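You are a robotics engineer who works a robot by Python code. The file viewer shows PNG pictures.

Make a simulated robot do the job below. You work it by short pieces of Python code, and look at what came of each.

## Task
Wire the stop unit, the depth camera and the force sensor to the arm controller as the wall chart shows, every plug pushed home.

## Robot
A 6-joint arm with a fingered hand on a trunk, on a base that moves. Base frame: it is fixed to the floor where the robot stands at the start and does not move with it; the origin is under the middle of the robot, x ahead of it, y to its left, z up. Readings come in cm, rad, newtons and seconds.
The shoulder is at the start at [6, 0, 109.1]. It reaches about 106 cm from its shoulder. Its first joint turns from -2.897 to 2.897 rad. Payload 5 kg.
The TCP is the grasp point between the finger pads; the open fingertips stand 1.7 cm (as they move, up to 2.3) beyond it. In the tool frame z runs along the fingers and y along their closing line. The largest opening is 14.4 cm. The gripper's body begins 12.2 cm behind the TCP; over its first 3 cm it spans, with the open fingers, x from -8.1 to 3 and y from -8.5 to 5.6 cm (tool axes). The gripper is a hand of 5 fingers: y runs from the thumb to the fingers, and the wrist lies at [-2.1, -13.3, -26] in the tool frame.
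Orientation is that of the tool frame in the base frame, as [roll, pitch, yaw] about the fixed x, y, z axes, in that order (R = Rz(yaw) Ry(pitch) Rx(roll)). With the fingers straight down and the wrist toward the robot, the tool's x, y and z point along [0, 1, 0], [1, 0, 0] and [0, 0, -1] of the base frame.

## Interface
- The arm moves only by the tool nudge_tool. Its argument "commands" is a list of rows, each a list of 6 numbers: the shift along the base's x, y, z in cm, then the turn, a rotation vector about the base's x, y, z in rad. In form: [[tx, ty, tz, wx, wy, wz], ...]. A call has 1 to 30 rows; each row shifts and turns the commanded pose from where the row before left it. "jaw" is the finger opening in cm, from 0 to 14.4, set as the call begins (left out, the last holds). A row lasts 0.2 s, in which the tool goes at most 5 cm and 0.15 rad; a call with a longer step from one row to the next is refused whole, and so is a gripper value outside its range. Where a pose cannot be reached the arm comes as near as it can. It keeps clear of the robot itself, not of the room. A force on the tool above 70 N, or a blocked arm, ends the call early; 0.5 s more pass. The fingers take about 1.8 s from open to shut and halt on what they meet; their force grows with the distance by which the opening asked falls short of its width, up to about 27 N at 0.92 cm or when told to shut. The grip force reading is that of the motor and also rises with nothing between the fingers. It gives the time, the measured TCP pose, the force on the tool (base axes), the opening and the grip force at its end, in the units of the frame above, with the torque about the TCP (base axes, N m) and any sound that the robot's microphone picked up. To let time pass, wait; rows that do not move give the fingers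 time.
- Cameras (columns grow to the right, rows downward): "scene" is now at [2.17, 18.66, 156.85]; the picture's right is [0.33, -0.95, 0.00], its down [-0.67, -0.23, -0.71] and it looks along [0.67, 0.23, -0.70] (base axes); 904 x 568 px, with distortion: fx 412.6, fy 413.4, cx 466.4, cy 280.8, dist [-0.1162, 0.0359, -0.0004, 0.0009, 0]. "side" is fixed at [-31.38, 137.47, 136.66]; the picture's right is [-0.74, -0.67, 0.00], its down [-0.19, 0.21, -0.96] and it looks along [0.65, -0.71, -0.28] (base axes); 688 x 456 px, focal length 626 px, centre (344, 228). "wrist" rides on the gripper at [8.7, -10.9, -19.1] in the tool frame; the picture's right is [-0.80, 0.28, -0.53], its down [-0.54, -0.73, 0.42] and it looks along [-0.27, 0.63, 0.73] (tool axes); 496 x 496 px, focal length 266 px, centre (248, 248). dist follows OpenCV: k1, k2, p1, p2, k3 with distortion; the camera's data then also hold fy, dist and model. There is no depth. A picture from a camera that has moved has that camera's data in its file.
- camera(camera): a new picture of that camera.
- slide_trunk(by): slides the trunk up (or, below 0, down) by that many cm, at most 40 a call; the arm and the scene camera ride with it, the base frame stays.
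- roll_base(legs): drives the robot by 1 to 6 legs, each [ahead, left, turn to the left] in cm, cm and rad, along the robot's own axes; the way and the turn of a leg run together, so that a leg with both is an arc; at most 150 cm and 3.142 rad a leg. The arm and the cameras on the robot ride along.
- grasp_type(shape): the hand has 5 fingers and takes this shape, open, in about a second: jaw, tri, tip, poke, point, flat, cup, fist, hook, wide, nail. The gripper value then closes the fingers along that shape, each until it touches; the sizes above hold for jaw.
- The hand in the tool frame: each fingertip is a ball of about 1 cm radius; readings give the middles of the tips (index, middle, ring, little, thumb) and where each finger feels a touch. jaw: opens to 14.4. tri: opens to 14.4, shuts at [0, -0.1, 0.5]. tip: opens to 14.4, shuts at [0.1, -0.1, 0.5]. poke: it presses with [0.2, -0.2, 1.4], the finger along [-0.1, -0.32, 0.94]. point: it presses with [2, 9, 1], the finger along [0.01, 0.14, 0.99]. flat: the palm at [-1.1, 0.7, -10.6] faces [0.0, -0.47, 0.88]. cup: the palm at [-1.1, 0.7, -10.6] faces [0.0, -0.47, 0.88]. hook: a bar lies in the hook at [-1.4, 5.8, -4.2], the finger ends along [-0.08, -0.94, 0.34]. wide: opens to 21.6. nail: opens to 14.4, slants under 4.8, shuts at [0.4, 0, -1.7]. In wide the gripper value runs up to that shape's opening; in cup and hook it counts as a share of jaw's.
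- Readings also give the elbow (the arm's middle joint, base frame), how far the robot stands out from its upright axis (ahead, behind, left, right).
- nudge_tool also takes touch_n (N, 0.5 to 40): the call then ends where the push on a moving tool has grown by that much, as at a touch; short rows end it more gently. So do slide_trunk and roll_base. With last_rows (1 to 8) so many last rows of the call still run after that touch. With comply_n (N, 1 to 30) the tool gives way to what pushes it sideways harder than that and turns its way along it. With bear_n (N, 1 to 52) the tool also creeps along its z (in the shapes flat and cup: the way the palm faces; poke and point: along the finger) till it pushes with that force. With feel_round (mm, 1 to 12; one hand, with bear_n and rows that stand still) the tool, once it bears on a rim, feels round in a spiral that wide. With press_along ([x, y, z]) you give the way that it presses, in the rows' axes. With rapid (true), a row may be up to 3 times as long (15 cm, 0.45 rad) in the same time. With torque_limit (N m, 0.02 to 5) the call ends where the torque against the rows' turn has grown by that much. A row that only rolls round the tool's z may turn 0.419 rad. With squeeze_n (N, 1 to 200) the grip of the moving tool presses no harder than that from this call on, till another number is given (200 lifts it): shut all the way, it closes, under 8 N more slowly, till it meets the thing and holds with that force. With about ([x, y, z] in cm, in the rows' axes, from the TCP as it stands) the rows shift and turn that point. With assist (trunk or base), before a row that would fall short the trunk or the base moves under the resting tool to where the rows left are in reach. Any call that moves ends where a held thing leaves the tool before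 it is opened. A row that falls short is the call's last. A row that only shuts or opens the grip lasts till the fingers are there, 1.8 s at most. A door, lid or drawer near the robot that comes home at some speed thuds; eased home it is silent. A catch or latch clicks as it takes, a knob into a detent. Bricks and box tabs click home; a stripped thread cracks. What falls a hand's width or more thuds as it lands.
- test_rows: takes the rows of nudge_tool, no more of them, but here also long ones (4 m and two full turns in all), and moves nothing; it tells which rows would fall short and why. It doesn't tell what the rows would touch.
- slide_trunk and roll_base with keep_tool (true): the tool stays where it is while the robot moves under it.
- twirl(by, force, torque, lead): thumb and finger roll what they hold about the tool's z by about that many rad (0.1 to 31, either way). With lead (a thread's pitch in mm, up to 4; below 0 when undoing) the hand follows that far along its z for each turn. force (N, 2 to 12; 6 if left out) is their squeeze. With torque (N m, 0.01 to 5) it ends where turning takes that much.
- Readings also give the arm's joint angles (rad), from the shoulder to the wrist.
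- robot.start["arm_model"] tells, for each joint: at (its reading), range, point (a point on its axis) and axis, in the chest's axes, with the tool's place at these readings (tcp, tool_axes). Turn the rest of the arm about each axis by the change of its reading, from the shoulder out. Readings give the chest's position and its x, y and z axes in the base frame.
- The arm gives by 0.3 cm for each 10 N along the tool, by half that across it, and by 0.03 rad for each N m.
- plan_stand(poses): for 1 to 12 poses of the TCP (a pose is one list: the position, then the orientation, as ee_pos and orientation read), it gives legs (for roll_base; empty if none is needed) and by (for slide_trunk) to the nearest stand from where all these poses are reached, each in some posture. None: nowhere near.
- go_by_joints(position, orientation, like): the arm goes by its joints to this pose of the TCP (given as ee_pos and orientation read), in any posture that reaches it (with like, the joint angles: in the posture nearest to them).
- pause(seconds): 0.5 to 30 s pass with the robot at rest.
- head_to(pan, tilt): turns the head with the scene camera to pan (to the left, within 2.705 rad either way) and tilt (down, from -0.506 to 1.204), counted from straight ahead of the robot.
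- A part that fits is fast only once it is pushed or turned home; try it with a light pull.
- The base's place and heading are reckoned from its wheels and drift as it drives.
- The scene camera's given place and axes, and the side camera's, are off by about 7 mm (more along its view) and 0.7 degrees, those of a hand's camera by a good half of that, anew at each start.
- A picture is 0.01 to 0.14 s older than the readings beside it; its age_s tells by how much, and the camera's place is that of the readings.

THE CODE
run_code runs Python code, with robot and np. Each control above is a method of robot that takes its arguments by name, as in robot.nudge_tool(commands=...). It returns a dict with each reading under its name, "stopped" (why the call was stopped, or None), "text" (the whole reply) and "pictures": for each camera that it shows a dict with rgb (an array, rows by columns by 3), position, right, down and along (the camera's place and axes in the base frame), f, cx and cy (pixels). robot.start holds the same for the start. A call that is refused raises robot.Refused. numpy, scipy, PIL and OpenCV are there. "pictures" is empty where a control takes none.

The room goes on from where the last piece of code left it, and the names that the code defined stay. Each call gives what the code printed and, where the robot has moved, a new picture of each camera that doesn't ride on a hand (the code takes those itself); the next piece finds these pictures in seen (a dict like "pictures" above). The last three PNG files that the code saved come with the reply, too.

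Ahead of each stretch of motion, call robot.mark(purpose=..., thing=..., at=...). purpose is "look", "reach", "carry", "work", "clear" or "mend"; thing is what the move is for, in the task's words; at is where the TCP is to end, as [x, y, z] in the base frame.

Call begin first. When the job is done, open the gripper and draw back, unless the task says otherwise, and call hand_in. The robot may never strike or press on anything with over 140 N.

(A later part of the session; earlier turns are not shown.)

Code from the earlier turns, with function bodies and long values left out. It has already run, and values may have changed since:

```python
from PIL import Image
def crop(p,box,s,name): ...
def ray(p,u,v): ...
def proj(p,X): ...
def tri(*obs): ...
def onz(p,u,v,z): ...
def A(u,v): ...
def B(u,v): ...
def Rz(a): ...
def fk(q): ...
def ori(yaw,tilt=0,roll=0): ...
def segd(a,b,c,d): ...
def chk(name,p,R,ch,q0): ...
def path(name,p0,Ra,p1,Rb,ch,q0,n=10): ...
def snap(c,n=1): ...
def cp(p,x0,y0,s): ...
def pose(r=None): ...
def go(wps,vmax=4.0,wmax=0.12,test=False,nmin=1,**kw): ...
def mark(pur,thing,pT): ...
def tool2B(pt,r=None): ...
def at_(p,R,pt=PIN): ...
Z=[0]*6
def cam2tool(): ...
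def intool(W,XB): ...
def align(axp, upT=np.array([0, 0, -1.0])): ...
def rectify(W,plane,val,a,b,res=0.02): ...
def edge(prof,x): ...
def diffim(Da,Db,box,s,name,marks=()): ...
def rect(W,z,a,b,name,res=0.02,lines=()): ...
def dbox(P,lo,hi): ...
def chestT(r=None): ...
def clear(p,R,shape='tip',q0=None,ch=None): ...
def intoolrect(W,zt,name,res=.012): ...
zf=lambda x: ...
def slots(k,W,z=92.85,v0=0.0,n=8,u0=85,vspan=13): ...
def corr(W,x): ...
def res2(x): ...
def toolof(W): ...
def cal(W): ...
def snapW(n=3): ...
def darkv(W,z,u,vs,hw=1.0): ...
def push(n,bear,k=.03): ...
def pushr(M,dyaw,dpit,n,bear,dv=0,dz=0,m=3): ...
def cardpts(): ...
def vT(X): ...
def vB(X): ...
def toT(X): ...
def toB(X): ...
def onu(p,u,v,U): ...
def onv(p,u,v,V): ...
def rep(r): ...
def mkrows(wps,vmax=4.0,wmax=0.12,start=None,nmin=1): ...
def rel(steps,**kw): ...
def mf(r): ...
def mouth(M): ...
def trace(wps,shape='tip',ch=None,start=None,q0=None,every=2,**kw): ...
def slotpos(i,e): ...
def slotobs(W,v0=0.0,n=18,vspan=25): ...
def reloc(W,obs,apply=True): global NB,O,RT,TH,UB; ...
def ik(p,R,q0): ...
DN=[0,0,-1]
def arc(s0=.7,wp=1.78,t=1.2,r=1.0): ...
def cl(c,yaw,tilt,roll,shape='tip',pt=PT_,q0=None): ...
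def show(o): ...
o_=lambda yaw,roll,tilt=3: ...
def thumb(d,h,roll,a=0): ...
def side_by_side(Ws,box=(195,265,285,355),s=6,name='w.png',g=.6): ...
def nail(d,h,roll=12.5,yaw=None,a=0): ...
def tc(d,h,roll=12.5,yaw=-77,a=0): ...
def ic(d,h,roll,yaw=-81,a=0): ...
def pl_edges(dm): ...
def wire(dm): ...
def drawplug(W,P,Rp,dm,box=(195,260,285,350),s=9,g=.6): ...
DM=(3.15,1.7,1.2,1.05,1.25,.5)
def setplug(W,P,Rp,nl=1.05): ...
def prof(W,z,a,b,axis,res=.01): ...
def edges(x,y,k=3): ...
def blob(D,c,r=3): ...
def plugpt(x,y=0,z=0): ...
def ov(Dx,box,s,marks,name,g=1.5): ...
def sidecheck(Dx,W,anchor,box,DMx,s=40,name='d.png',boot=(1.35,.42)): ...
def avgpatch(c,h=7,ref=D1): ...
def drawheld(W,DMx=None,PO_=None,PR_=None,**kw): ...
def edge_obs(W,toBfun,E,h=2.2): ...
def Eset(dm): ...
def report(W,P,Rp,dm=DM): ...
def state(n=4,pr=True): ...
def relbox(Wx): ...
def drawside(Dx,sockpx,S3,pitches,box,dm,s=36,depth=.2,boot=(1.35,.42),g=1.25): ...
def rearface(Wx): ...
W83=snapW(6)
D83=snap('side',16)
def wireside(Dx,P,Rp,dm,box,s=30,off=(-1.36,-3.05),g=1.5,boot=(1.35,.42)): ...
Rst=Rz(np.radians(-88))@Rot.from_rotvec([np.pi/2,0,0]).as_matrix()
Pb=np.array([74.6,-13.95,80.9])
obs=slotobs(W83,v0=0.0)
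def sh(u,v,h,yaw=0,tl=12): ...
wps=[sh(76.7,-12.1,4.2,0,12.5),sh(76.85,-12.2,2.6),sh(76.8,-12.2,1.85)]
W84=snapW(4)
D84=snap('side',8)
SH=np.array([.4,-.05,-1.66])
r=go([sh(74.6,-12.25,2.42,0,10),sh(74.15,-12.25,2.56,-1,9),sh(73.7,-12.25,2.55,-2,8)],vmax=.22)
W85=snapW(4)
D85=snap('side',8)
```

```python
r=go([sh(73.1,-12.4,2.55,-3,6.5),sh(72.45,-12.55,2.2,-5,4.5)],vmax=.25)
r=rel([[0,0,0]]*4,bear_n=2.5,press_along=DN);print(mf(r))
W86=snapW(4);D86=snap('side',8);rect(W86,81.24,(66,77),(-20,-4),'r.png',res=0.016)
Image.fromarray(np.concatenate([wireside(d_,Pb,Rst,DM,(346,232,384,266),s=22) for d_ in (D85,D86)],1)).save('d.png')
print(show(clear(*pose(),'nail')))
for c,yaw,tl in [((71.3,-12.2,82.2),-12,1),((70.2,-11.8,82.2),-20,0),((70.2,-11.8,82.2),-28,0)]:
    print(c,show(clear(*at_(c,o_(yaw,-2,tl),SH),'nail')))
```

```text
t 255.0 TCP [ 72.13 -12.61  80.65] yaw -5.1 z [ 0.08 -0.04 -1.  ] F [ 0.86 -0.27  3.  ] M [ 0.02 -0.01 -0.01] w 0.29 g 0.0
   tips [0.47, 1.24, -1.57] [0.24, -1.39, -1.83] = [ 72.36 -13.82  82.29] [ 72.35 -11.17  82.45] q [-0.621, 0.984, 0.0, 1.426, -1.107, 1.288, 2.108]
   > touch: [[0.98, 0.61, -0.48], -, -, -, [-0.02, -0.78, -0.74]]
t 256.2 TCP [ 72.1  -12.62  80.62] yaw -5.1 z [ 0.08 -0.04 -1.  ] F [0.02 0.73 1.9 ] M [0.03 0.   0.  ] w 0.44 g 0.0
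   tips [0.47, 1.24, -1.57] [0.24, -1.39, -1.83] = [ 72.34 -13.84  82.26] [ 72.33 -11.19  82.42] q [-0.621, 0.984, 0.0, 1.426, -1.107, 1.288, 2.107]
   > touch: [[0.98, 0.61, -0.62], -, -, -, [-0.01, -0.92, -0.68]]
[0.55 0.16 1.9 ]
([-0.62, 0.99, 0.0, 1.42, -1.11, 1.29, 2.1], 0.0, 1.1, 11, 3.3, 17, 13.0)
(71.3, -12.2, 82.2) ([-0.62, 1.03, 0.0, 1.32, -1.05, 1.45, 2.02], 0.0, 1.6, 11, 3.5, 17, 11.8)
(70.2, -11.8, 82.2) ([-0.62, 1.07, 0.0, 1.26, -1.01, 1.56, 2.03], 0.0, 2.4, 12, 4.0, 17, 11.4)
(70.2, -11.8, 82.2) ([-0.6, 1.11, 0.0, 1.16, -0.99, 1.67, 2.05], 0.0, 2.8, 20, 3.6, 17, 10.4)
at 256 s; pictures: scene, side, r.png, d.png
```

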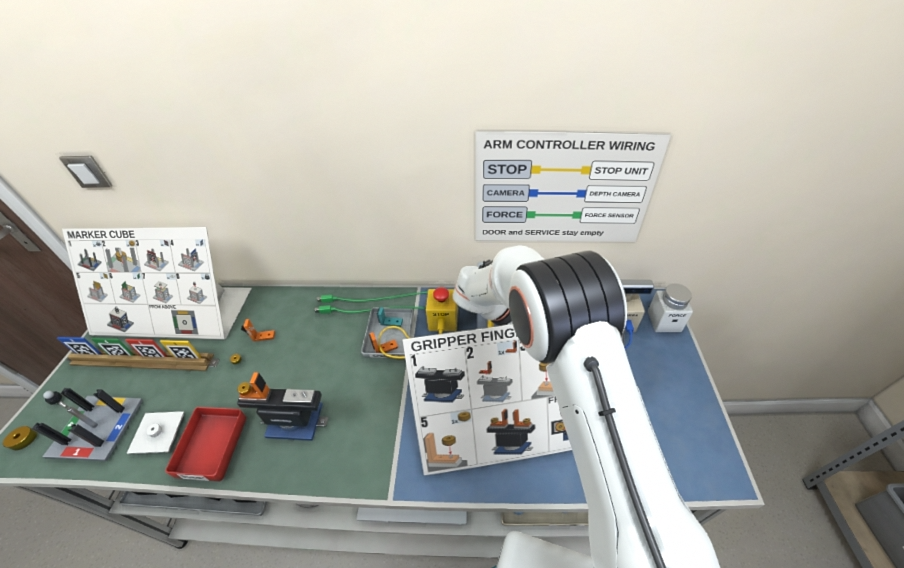

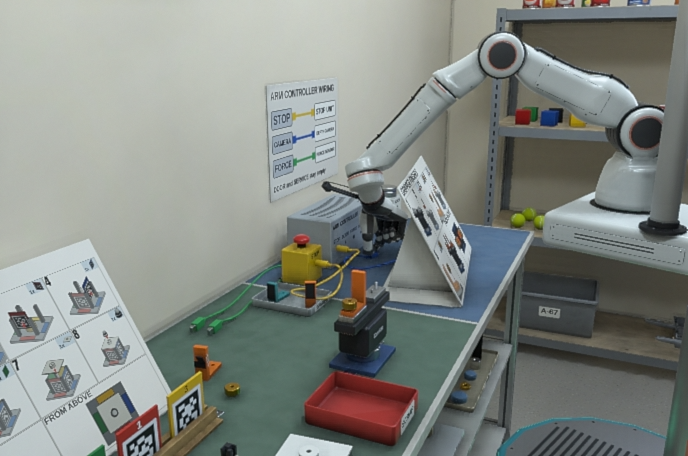

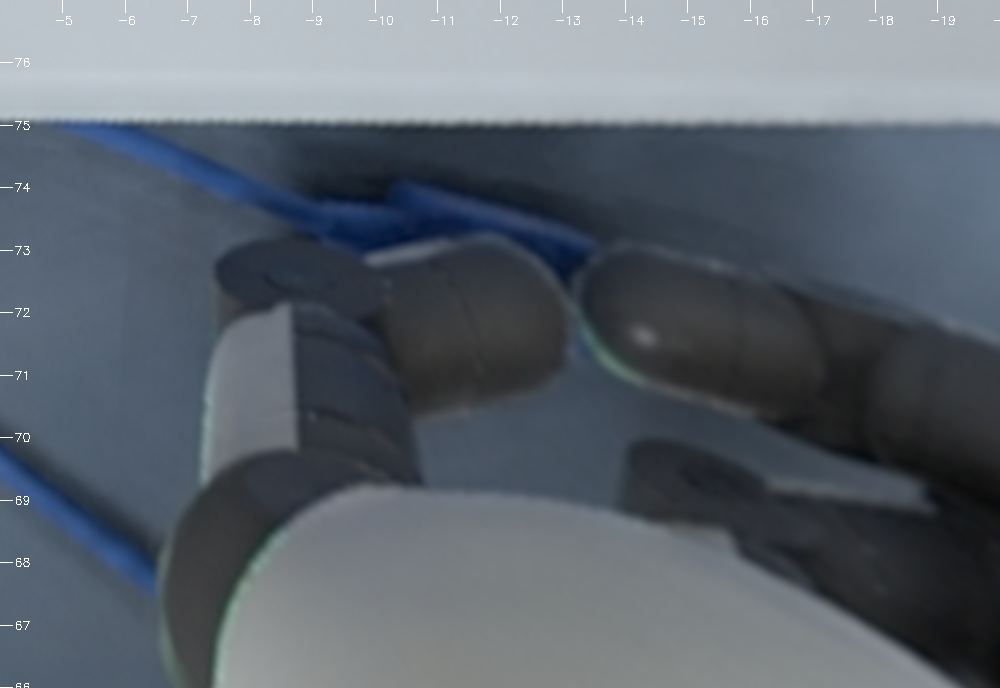

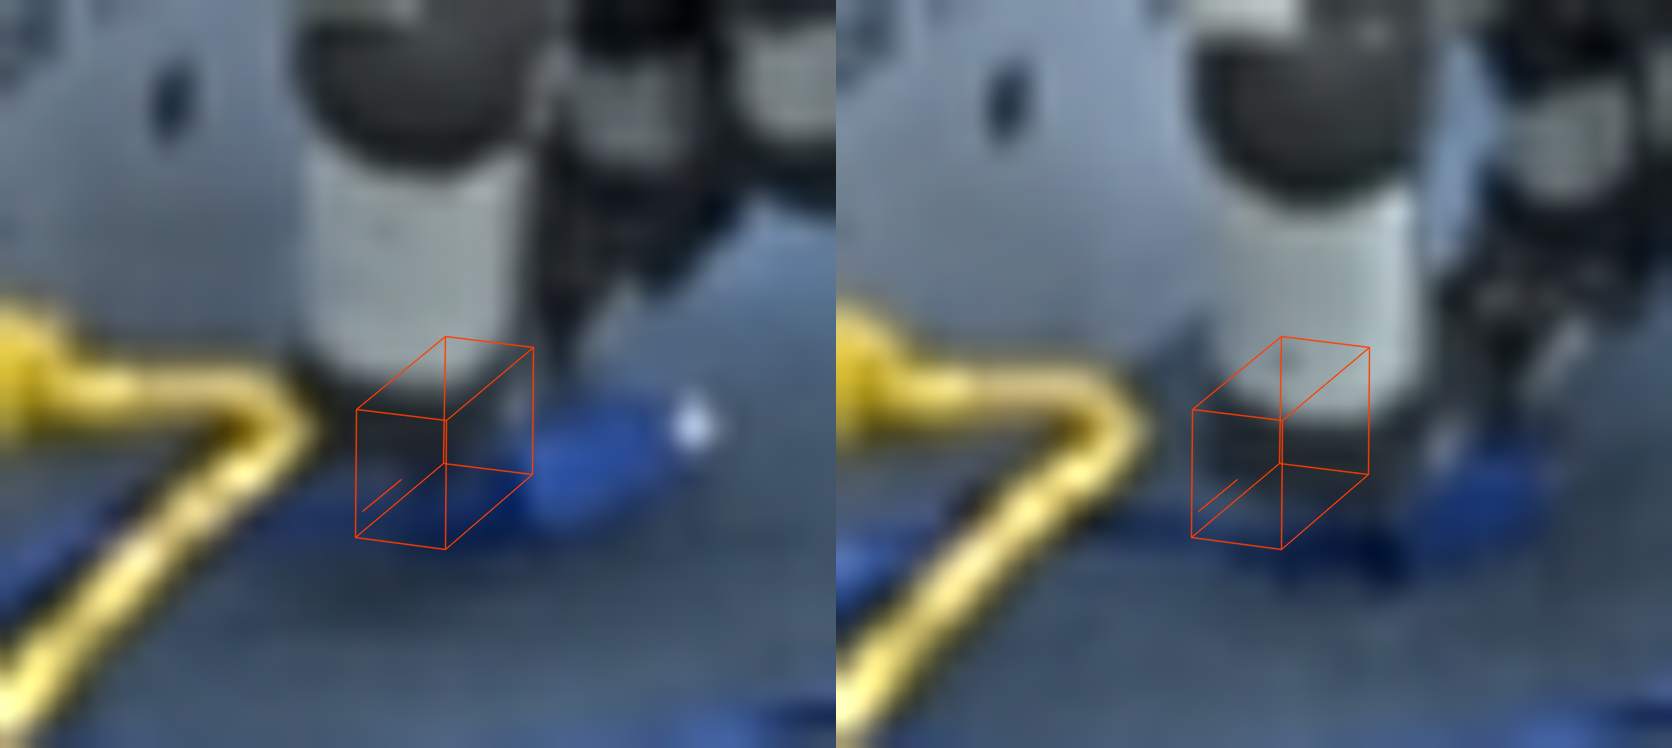

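```python
w=at_((70.05,-11.5,82.33),o_(-6,-2,1.5),SH);print(show(clear(*w,'nail')))
rows=mkrows([w],vmax=.3)
r=rep(robot.nudge_tool(commands=rows+[Z],bear_n=3,press_along=DN))
W87=snapW(4);D87=snap('side',8);rect(W87,81.24,(65,76),(-19,-3),'r.png',res=0.016)
Image.fromarray(np.concatenate([wireside(d_,Pb,Rst,DM,(346,232,384,266),s=22) for d_ in (D86,D87)],1)).save('d.png')
```

```text
([-0.64, 0.97, 0.0, 1.44, -1.08, 1.34, 2.07], 0.0, 1.4, 11, 4.4, 15, 14.3)
t 259.0 TCP [ 69.68 -11.67  80.4 ] yaw -6.1 z [ 0.02 -0.04 -1.  ] F [-0.41 -0.29 -1.  ] M [0. 0. 0.] w 0.4 g 0.2
   tips [0.47, 1.24, -1.57] [0.24, -1.39, -1.83] = [ 69.99 -12.89  82.02] [ 70.03 -10.24  82.18] q [-0.641, 0.981, 0.0, 1.438, -1.075, 1.342, 2.061]
at 259 s; pictures: scene, side, r.png, d.png
```

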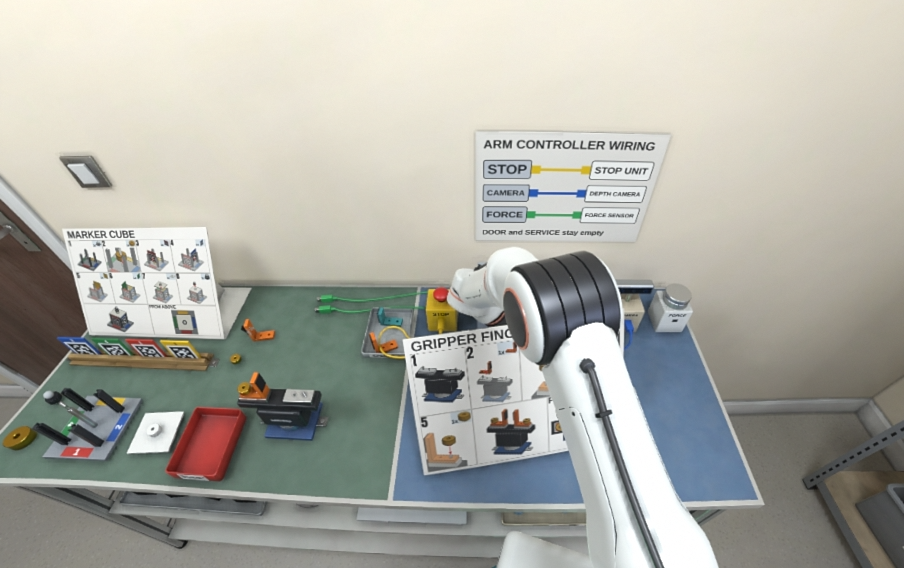

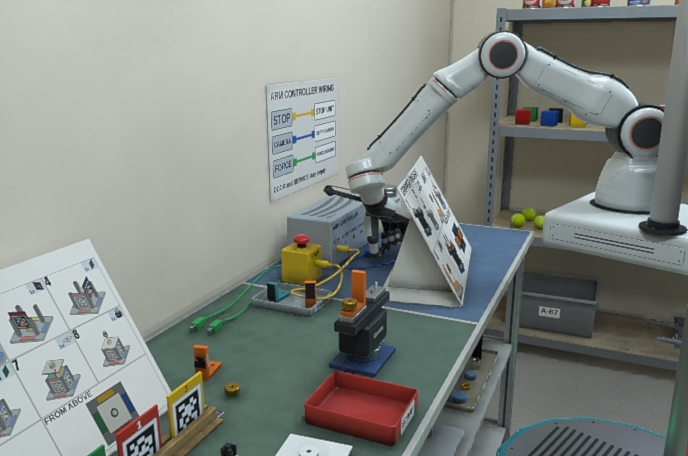

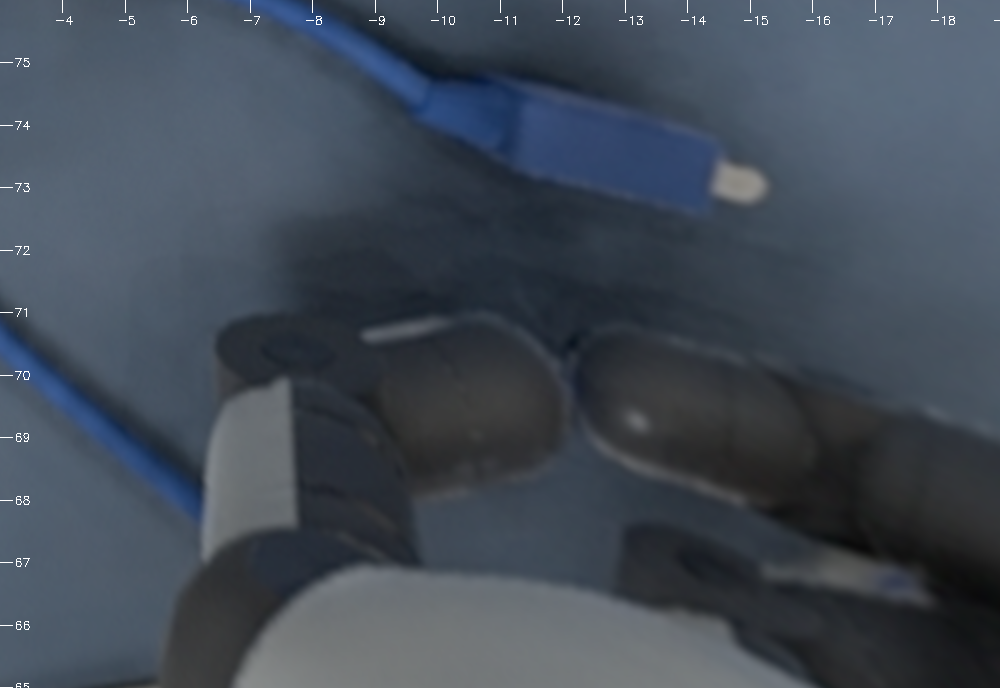

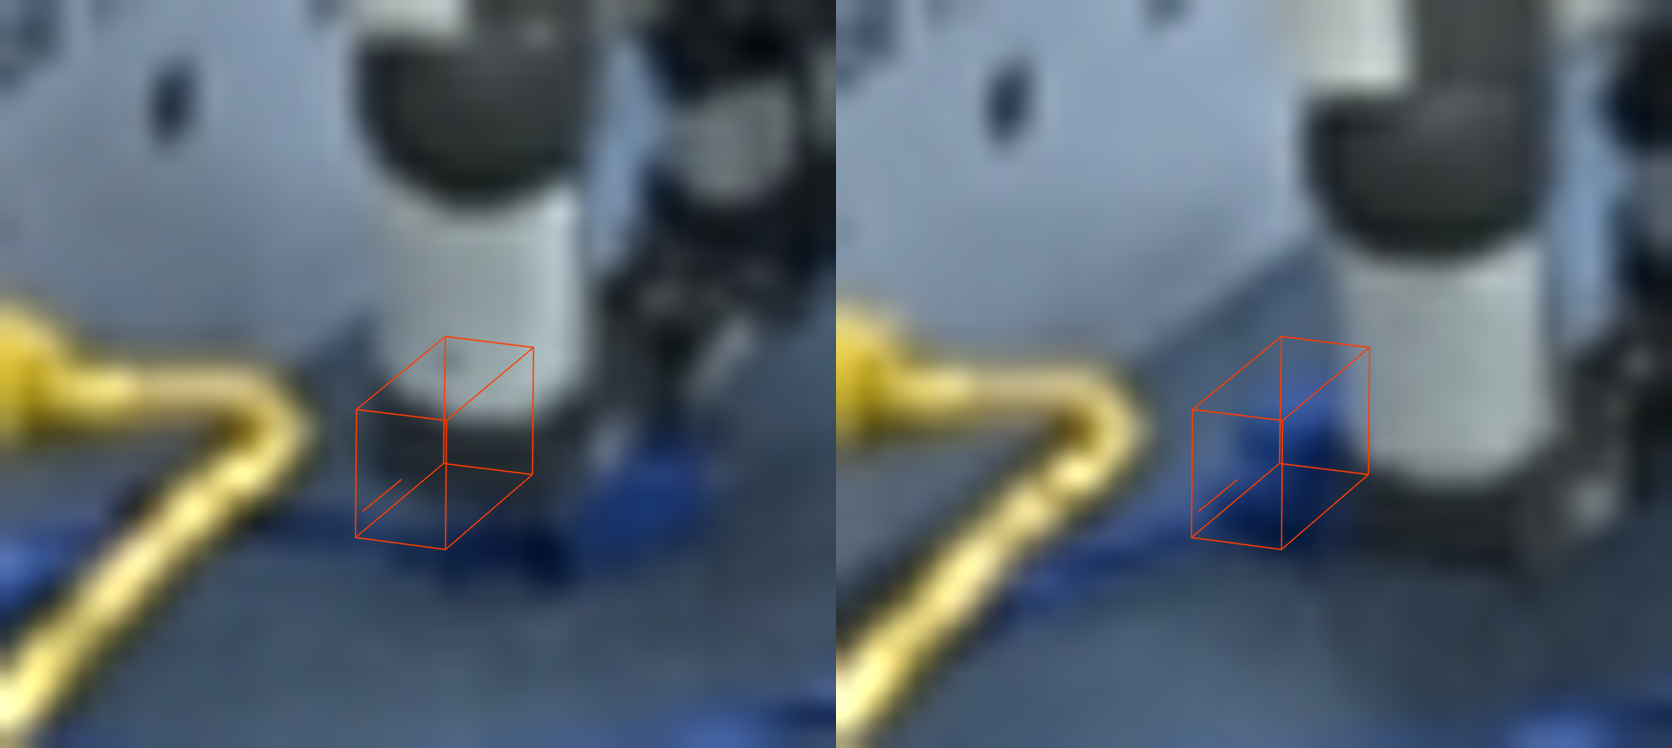

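```python
rect(W87,81.75,(68,77),(-17,-7),'r0.png',res=0.016)
wps=[sh(70.6,-11.7,3.2,-6,2.5),sh(73.5,-12.1,3.35,-5,7),sh(75.8,-12.4,3.1,-4,10),sh(76.15,-12.4,2.2,-4,10),sh(76.1,-12.4,1.42,-4,10)]
trace(wps,'nail',vmax=1.2)
mark('mend','second blue plug, push it out from the controller',sh(73.4,-12.3,1.4,-6,6)[0])
r=go(wps,vmax=1.2)
r=go([sh(73.4,-12.3,1.4,-6,6)],vmax=.35)
W88=snapW(4);D88=snap('side',8);rect(W88,81.7,(66,77),(-19,-3),'r.png',res=0.016)
Image.fromarray(np.concatenate([wireside(d_,Pb,Rst,DM,(346,232,384,266),s=22) for d_ in (D87,D88)],1)).save('d.png')
```

```text
0 [ 69.8 -11.7  80.8] [-0.64  0.97  0.    1.44 -1.08  1.34  2.06] err 0.0 card 1.3 11 box 4.5 15 wall 14.1
2 [ 71.  -11.9  81.6] [-0.64  0.96  0.    1.45 -1.1   1.32  2.09] err 0.0 card 1.4 11 box 4.3 17 wall 13.8
4 [ 73.2 -12.2  81.7] [-0.63  0.97  0.    1.42 -1.13  1.29  2.13] err 0.0 card 2.1 11 box 2.7 17 wall 12.8
6 [ 75.4 -12.5  81.5] [-0.62  1.    0.    1.38 -1.16  1.26  2.17] err 0.0 card 3.4 11 box 1.0 17 wall 11.6
8 [ 76.  -12.5  80.1] [-0.62  1.04  0.    1.35 -1.17  1.24  2.19] err 0.0 card 3.0 25 box 0.5 17 wall 11.2
9 [ 76.  -12.5  79.8] [-0.62  1.04  0.    1.35 -1.17  1.24  2.19] err 0.0 card 2.8 25 box 0.5 17 wall 11.3
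t 262.1 TCP [ 75.98 -12.48  79.9 ] yaw -3.8 z [ 0.17 -0.04 -0.98] F [-0.16  0.16  0.5 ] M [-0.02 -0.    0.03] w 0.4 g 0.1
   tips [0.47, 1.24, -1.57] [0.24, -1.39, -1.83] = [ 76.08 -13.68  81.56] [ 76.   -11.03  81.7 ] q [-0.62, 1.037, 0.0, 1.358, -1.161, 1.23, 2.192]
t 264.8 TCP [ 73.13 -12.23  79.58] yaw -5.6 z [ 0.11 -0.04 -0.99] F [0.79 0.17 0.3 ] M [0.02 0.   0.03] w 0.4 g 0.1
   tips [0.47, 1.24, -1.57] [0.24, -1.39, -1.83] = [ 73.3  -13.44  81.23] [ 73.31 -10.79  81.38] q [-0.627, 1.019, 0.0, 1.389, -1.117, 1.279, 2.147]
at 265 s; pictures: scene, side, r0.png, r.png, d.png
```

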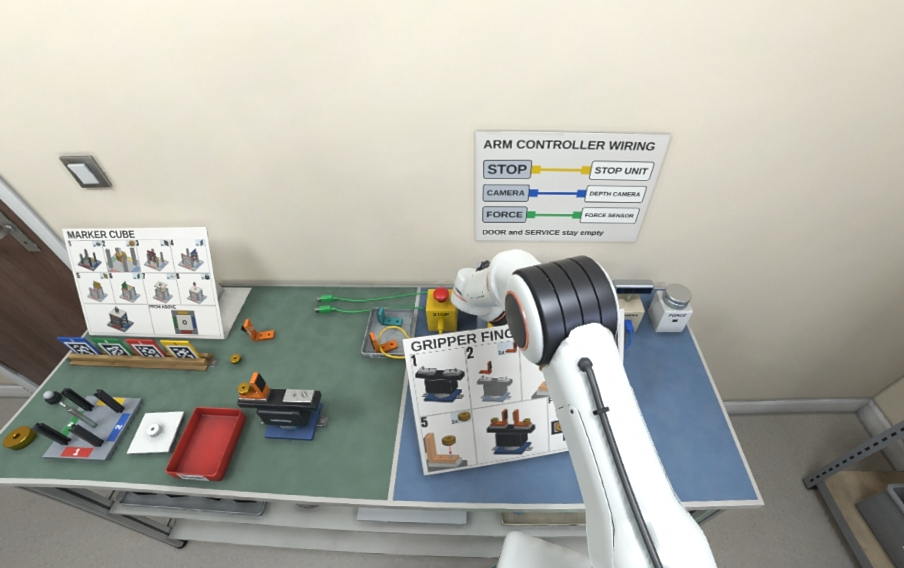

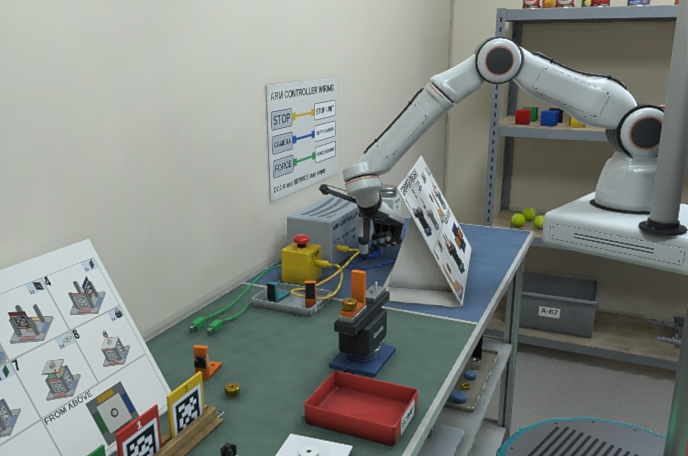

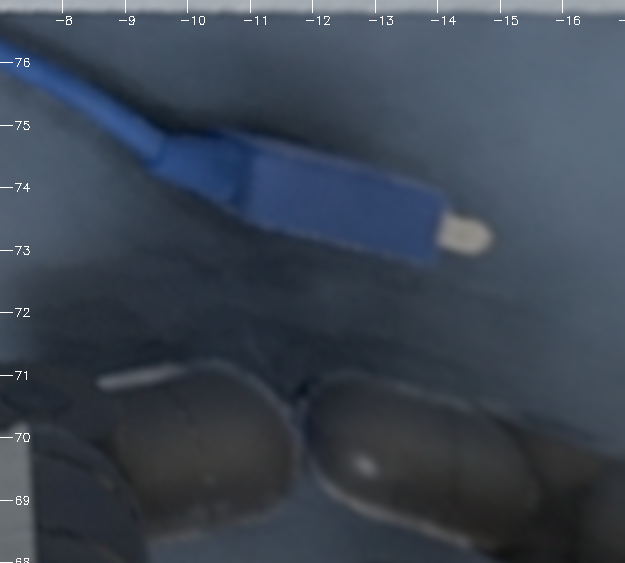

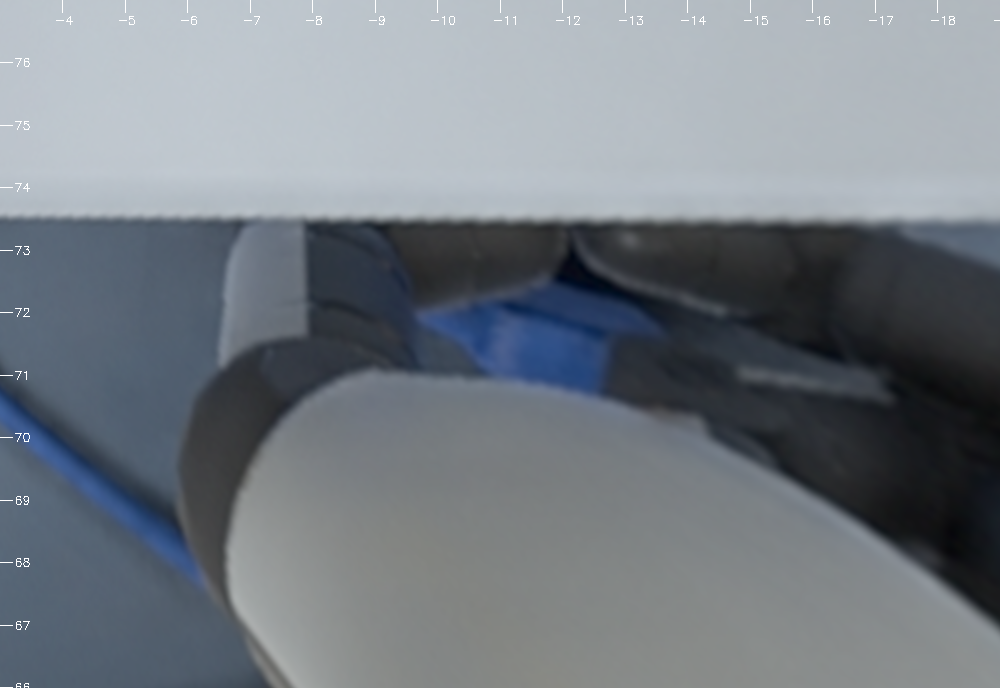

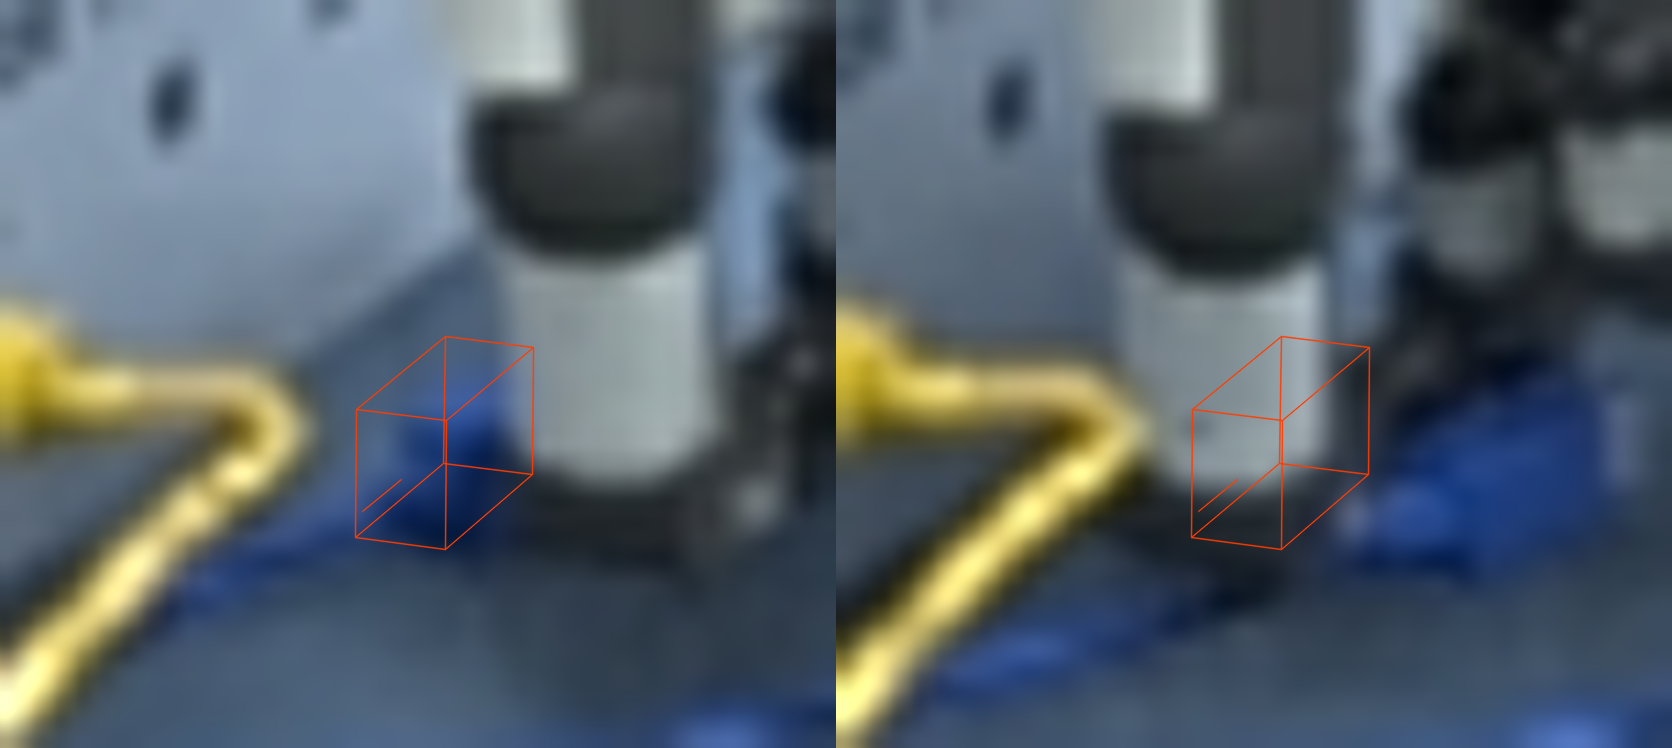

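```python
HD=np.radians(-109);a_=np.array([np.cos(HD),np.sin(HD),0]);n_=np.array([np.sin(HD),-np.cos(HD),0]);print(n_)
PV=np.array([71.2,-12.15,80.04])+.6*n_
def shp(d,h,yaw,tl,a=0): return at_(PV+d*n_+a*a_+[0,0,h],o_(yaw,-2,tl),SH)
print((toT(tool2B(SH))-PV)@n_,(toT(tool2B(SH))-PV)@a_)
wps=[shp(-2.45,1.75,-12,5,-.4),shp(-2.1,1.9,-17,4.5,-.1),shp(-1.6,2.2,-18,4),shp(-1.1,2.47,-18,4),shp(-.45,2.63,-18,3.5),shp(.35,2.64,-18,3)]
trace(wps,'nail',vmax=.25,wmax=.05,every=3)
mark('mend','second blue plug, tip it flat',shp(1.1,2.3,-18,3)[0])
r=go(wps,vmax=.25,wmax=.05)
W89=snapW(4);D89=snap('side',8);rect(W89,81.4,(65,76),(-19,-3),'r.png',res=0.016)
Image.fromarray(np.concatenate([wireside(d_,Pb,Rst,DM,(352,232,390,266),s=22) for d_ in (D88,D89)],1)).save('d.png')
```

```text
[-0.95  0.33  0.  ]
-2.632419151886516 -0.7061873219481807
0 [ 73.1 -12.3  79.7] [-0.63  1.02  0.    1.38 -1.11  1.3   2.14] err 0.0 card 1.7 11 box 2.6 17 wall 12.3
3 [ 72.7 -12.5  80.1] [-0.62  1.06  0.    1.3  -1.08  1.42  2.1 ] err 0.0 card 2.0 11 box 2.3 17 wall 11.1
6 [ 72.1 -12.5  80.4] [-0.61  1.07  0.    1.26 -1.05  1.49  2.1 ] err 0.0 card 2.2 11 box 2.6 17 wall 10.8
9 [ 71.5 -12.4  80.8] [-0.62  1.05  0.    1.28 -1.05  1.49  2.1 ] err 0.0 card 2.3 11 box 3.1 17 wall 11.2
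12 [ 70.9 -12.2  81. ] [-0.62  1.04  0.    1.3  -1.04  1.49  2.1 ] err 0.0 card 2.4 11 box 3.6 17 wall 11.7
15 [ 70.2 -11.9  81. ] [-0.63  1.03  0.    1.32 -1.04  1.49  2.11] err 0.0 card 2.3 12 box 4.2 17 wall 12.2
17 [ 70.  -11.8  81. ] [-0.63  1.02  0.    1.33 -1.03  1.49  2.11] err 0.0 card 2.3 12 box 4.5 17 wall 12.4
t 268.6 TCP [ 70.09 -12.08  81.07] yaw -17.7 z [ 0.04 -0.05 -1.  ] F [0.82 0.26 0.3 ] M [-0.01  0.03  0.01] w 0.4 g 0.1
   tips [0.47, 1.24, -1.57] [0.24, -1.39, -1.83] = [ 70.1  -13.32  82.71] [ 70.68 -10.73  82.85] q [-0.625, 1.025, 0.0, 1.326, -1.035, 1.489, 2.101]
at 269 s; pictures: scene, side, r.png, d.png
```

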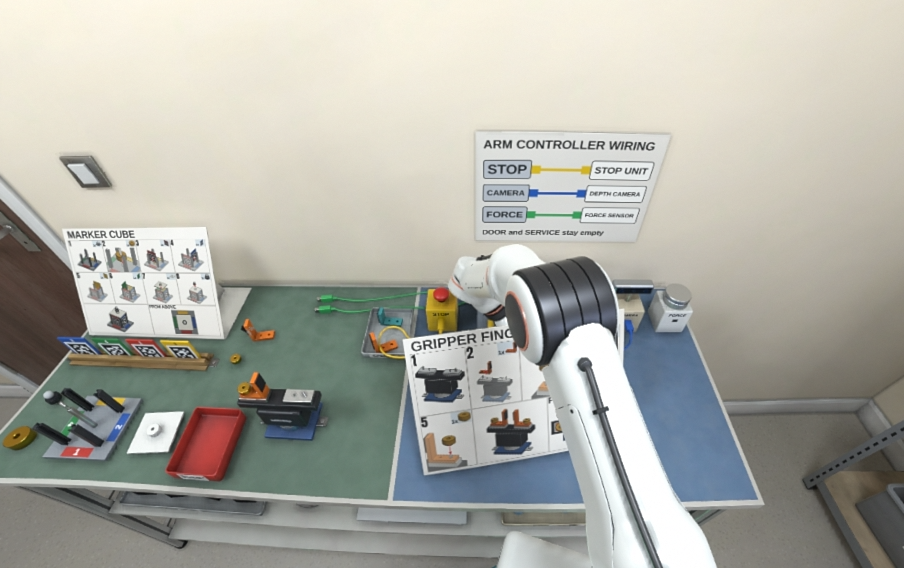

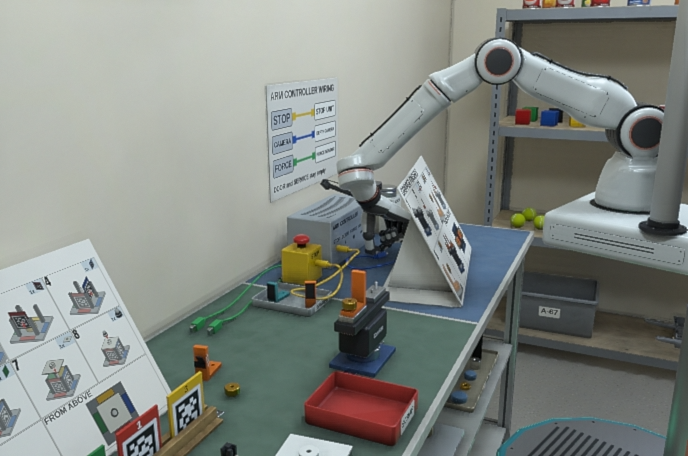

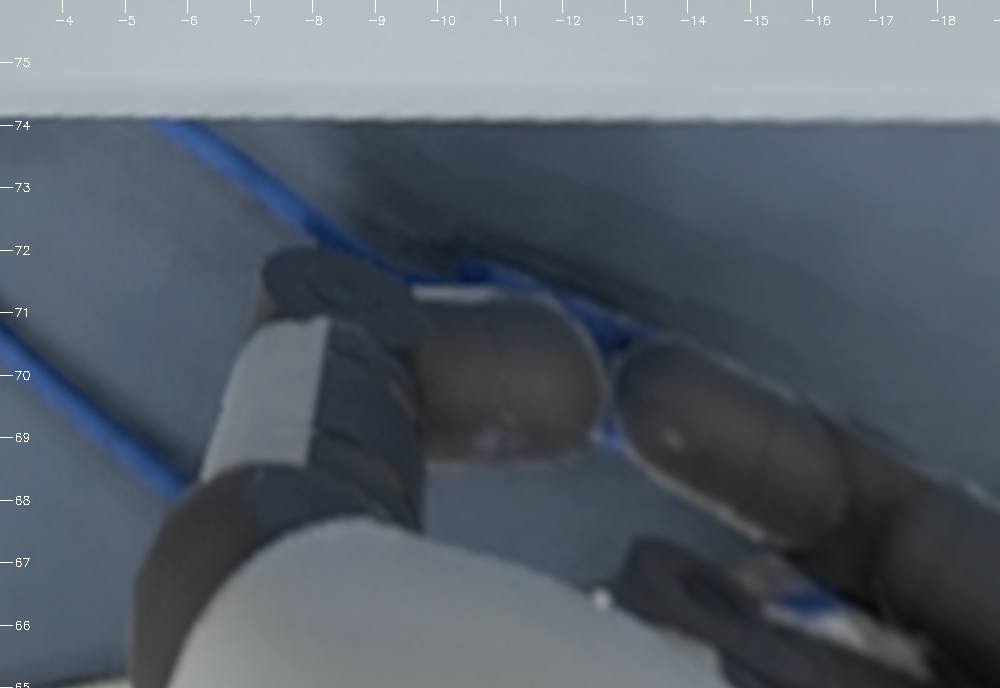

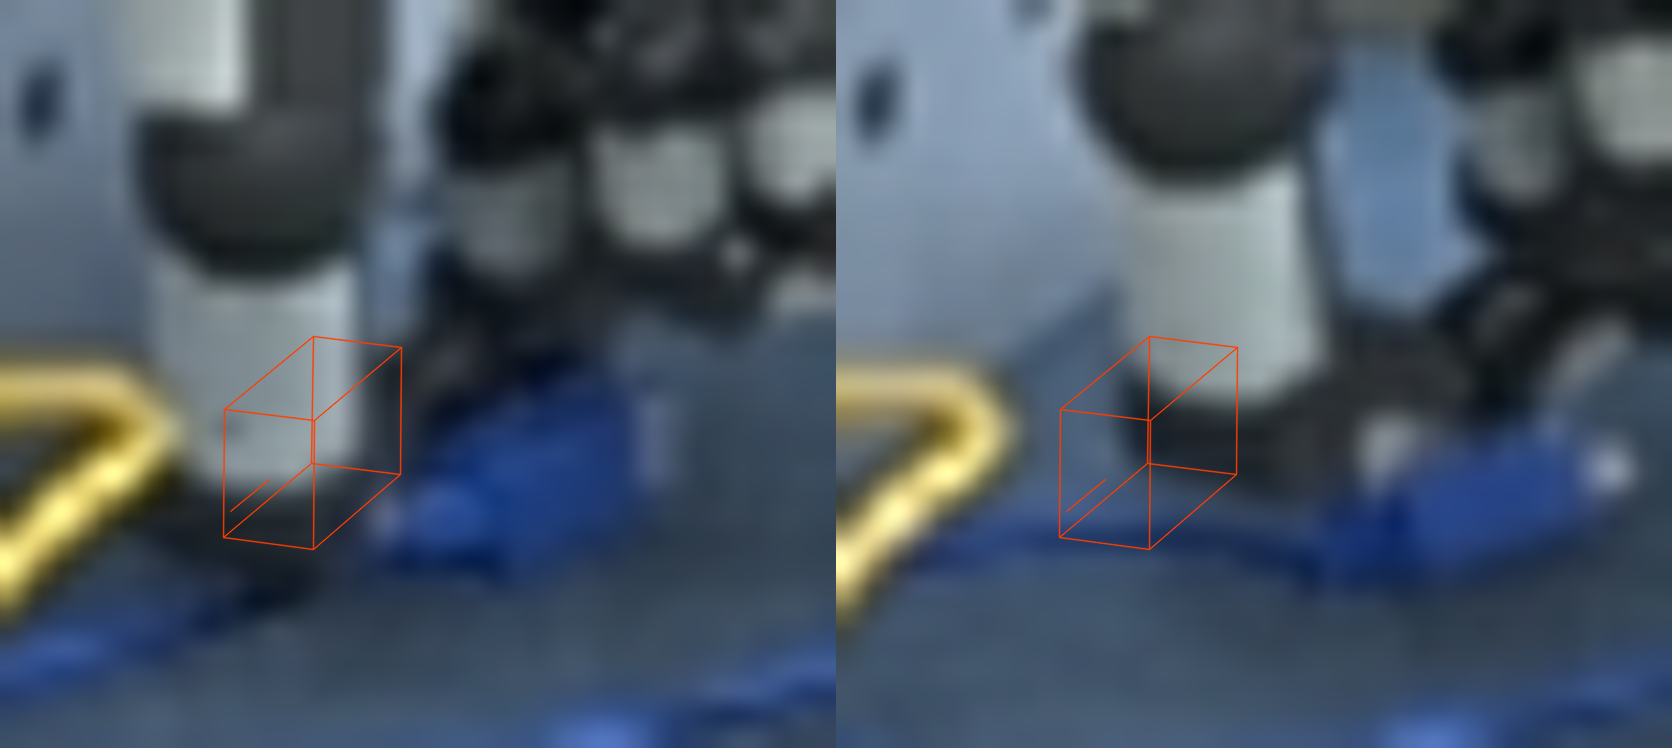

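```python
r=go([shp(.8,2.52,-20,3),shp(1.15,2.25,-21,3)],vmax=.2)
r=rel([[0,0,0]]*3,bear_n=2,press_along=DN);print(mf(r))
D90=snap('side',8);W90=snapW(4)
robot.pause(seconds=4)
D91=snap('side',8)
r=rel([[0,0,.15]]*4)
W92=snapW(4);D92=snap('side',8)
Image.fromarray(np.concatenate([rect(w,81.24,(65,75),(-17,-4),None,res=0.018) for w in (W90,W92)],1)).save('r.png')
Image.fromarray(np.concatenate([wireside(d_,None,Rst,DM,(340,238,390,272),s=13) for d_ in (D90,D91,D92)],1)).save('d.png')
```

```text
t 270.7 TCP [ 69.22 -11.57  80.52] yaw -21.1 z [ 0.03 -0.05 -1.  ] F [-0.38 -0.2   1.1 ] M [-0.01 -0.04 -0.01] w 0.39 g 0.1
   tips [0.47, 1.24, -1.57] [0.24, -1.39, -1.83] = [ 69.16 -12.81  82.16] [ 69.89 -10.27  82.31] q [-0.63, 1.033, 0.0, 1.325, -1.011, 1.51, 2.133]
   > touch: [[0.97, 0.53, -0.61], -, -, -, -]
t 271.4 TCP [ 69.23 -11.57  80.52] yaw -21.1 z [ 0.03 -0.05 -1.  ] F [-0.63 -0.01  4.  ] M [-0.04 -0.02 -0.05] w 0.34 g 0.0
   tips [0.47, 1.24, -1.57] [0.24, -1.39, -1.83] = [ 69.17 -12.82  82.16] [ 69.9  -10.27  82.31] q [-0.63, 1.033, 0.0, 1.325, -1.011, 1.51, 2.133]
   > touch: [[0.94, 0.59, -0.56], -, -, -, -]
[-0.94  0.12  2.18]
t 276.5 TCP [ 69.36 -11.39  81.03] yaw -21.0 z [ 0.04 -0.05 -1.  ] F [-0.51  0.37 -0.4 ] M [ 0.01  0.02 -0.01] w 0.35 g 0.0
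   tips [0.51, 1.18, -1.46] [0.24, -1.39, -1.83] = [ 69.35 -12.6   82.55] [ 70.01 -10.09  82.82] q [-0.63, 1.025, 0.0, 1.325, -1.012, 1.518, 2.124]
at 277 s; pictures: scene, side, r.png, d.png
```

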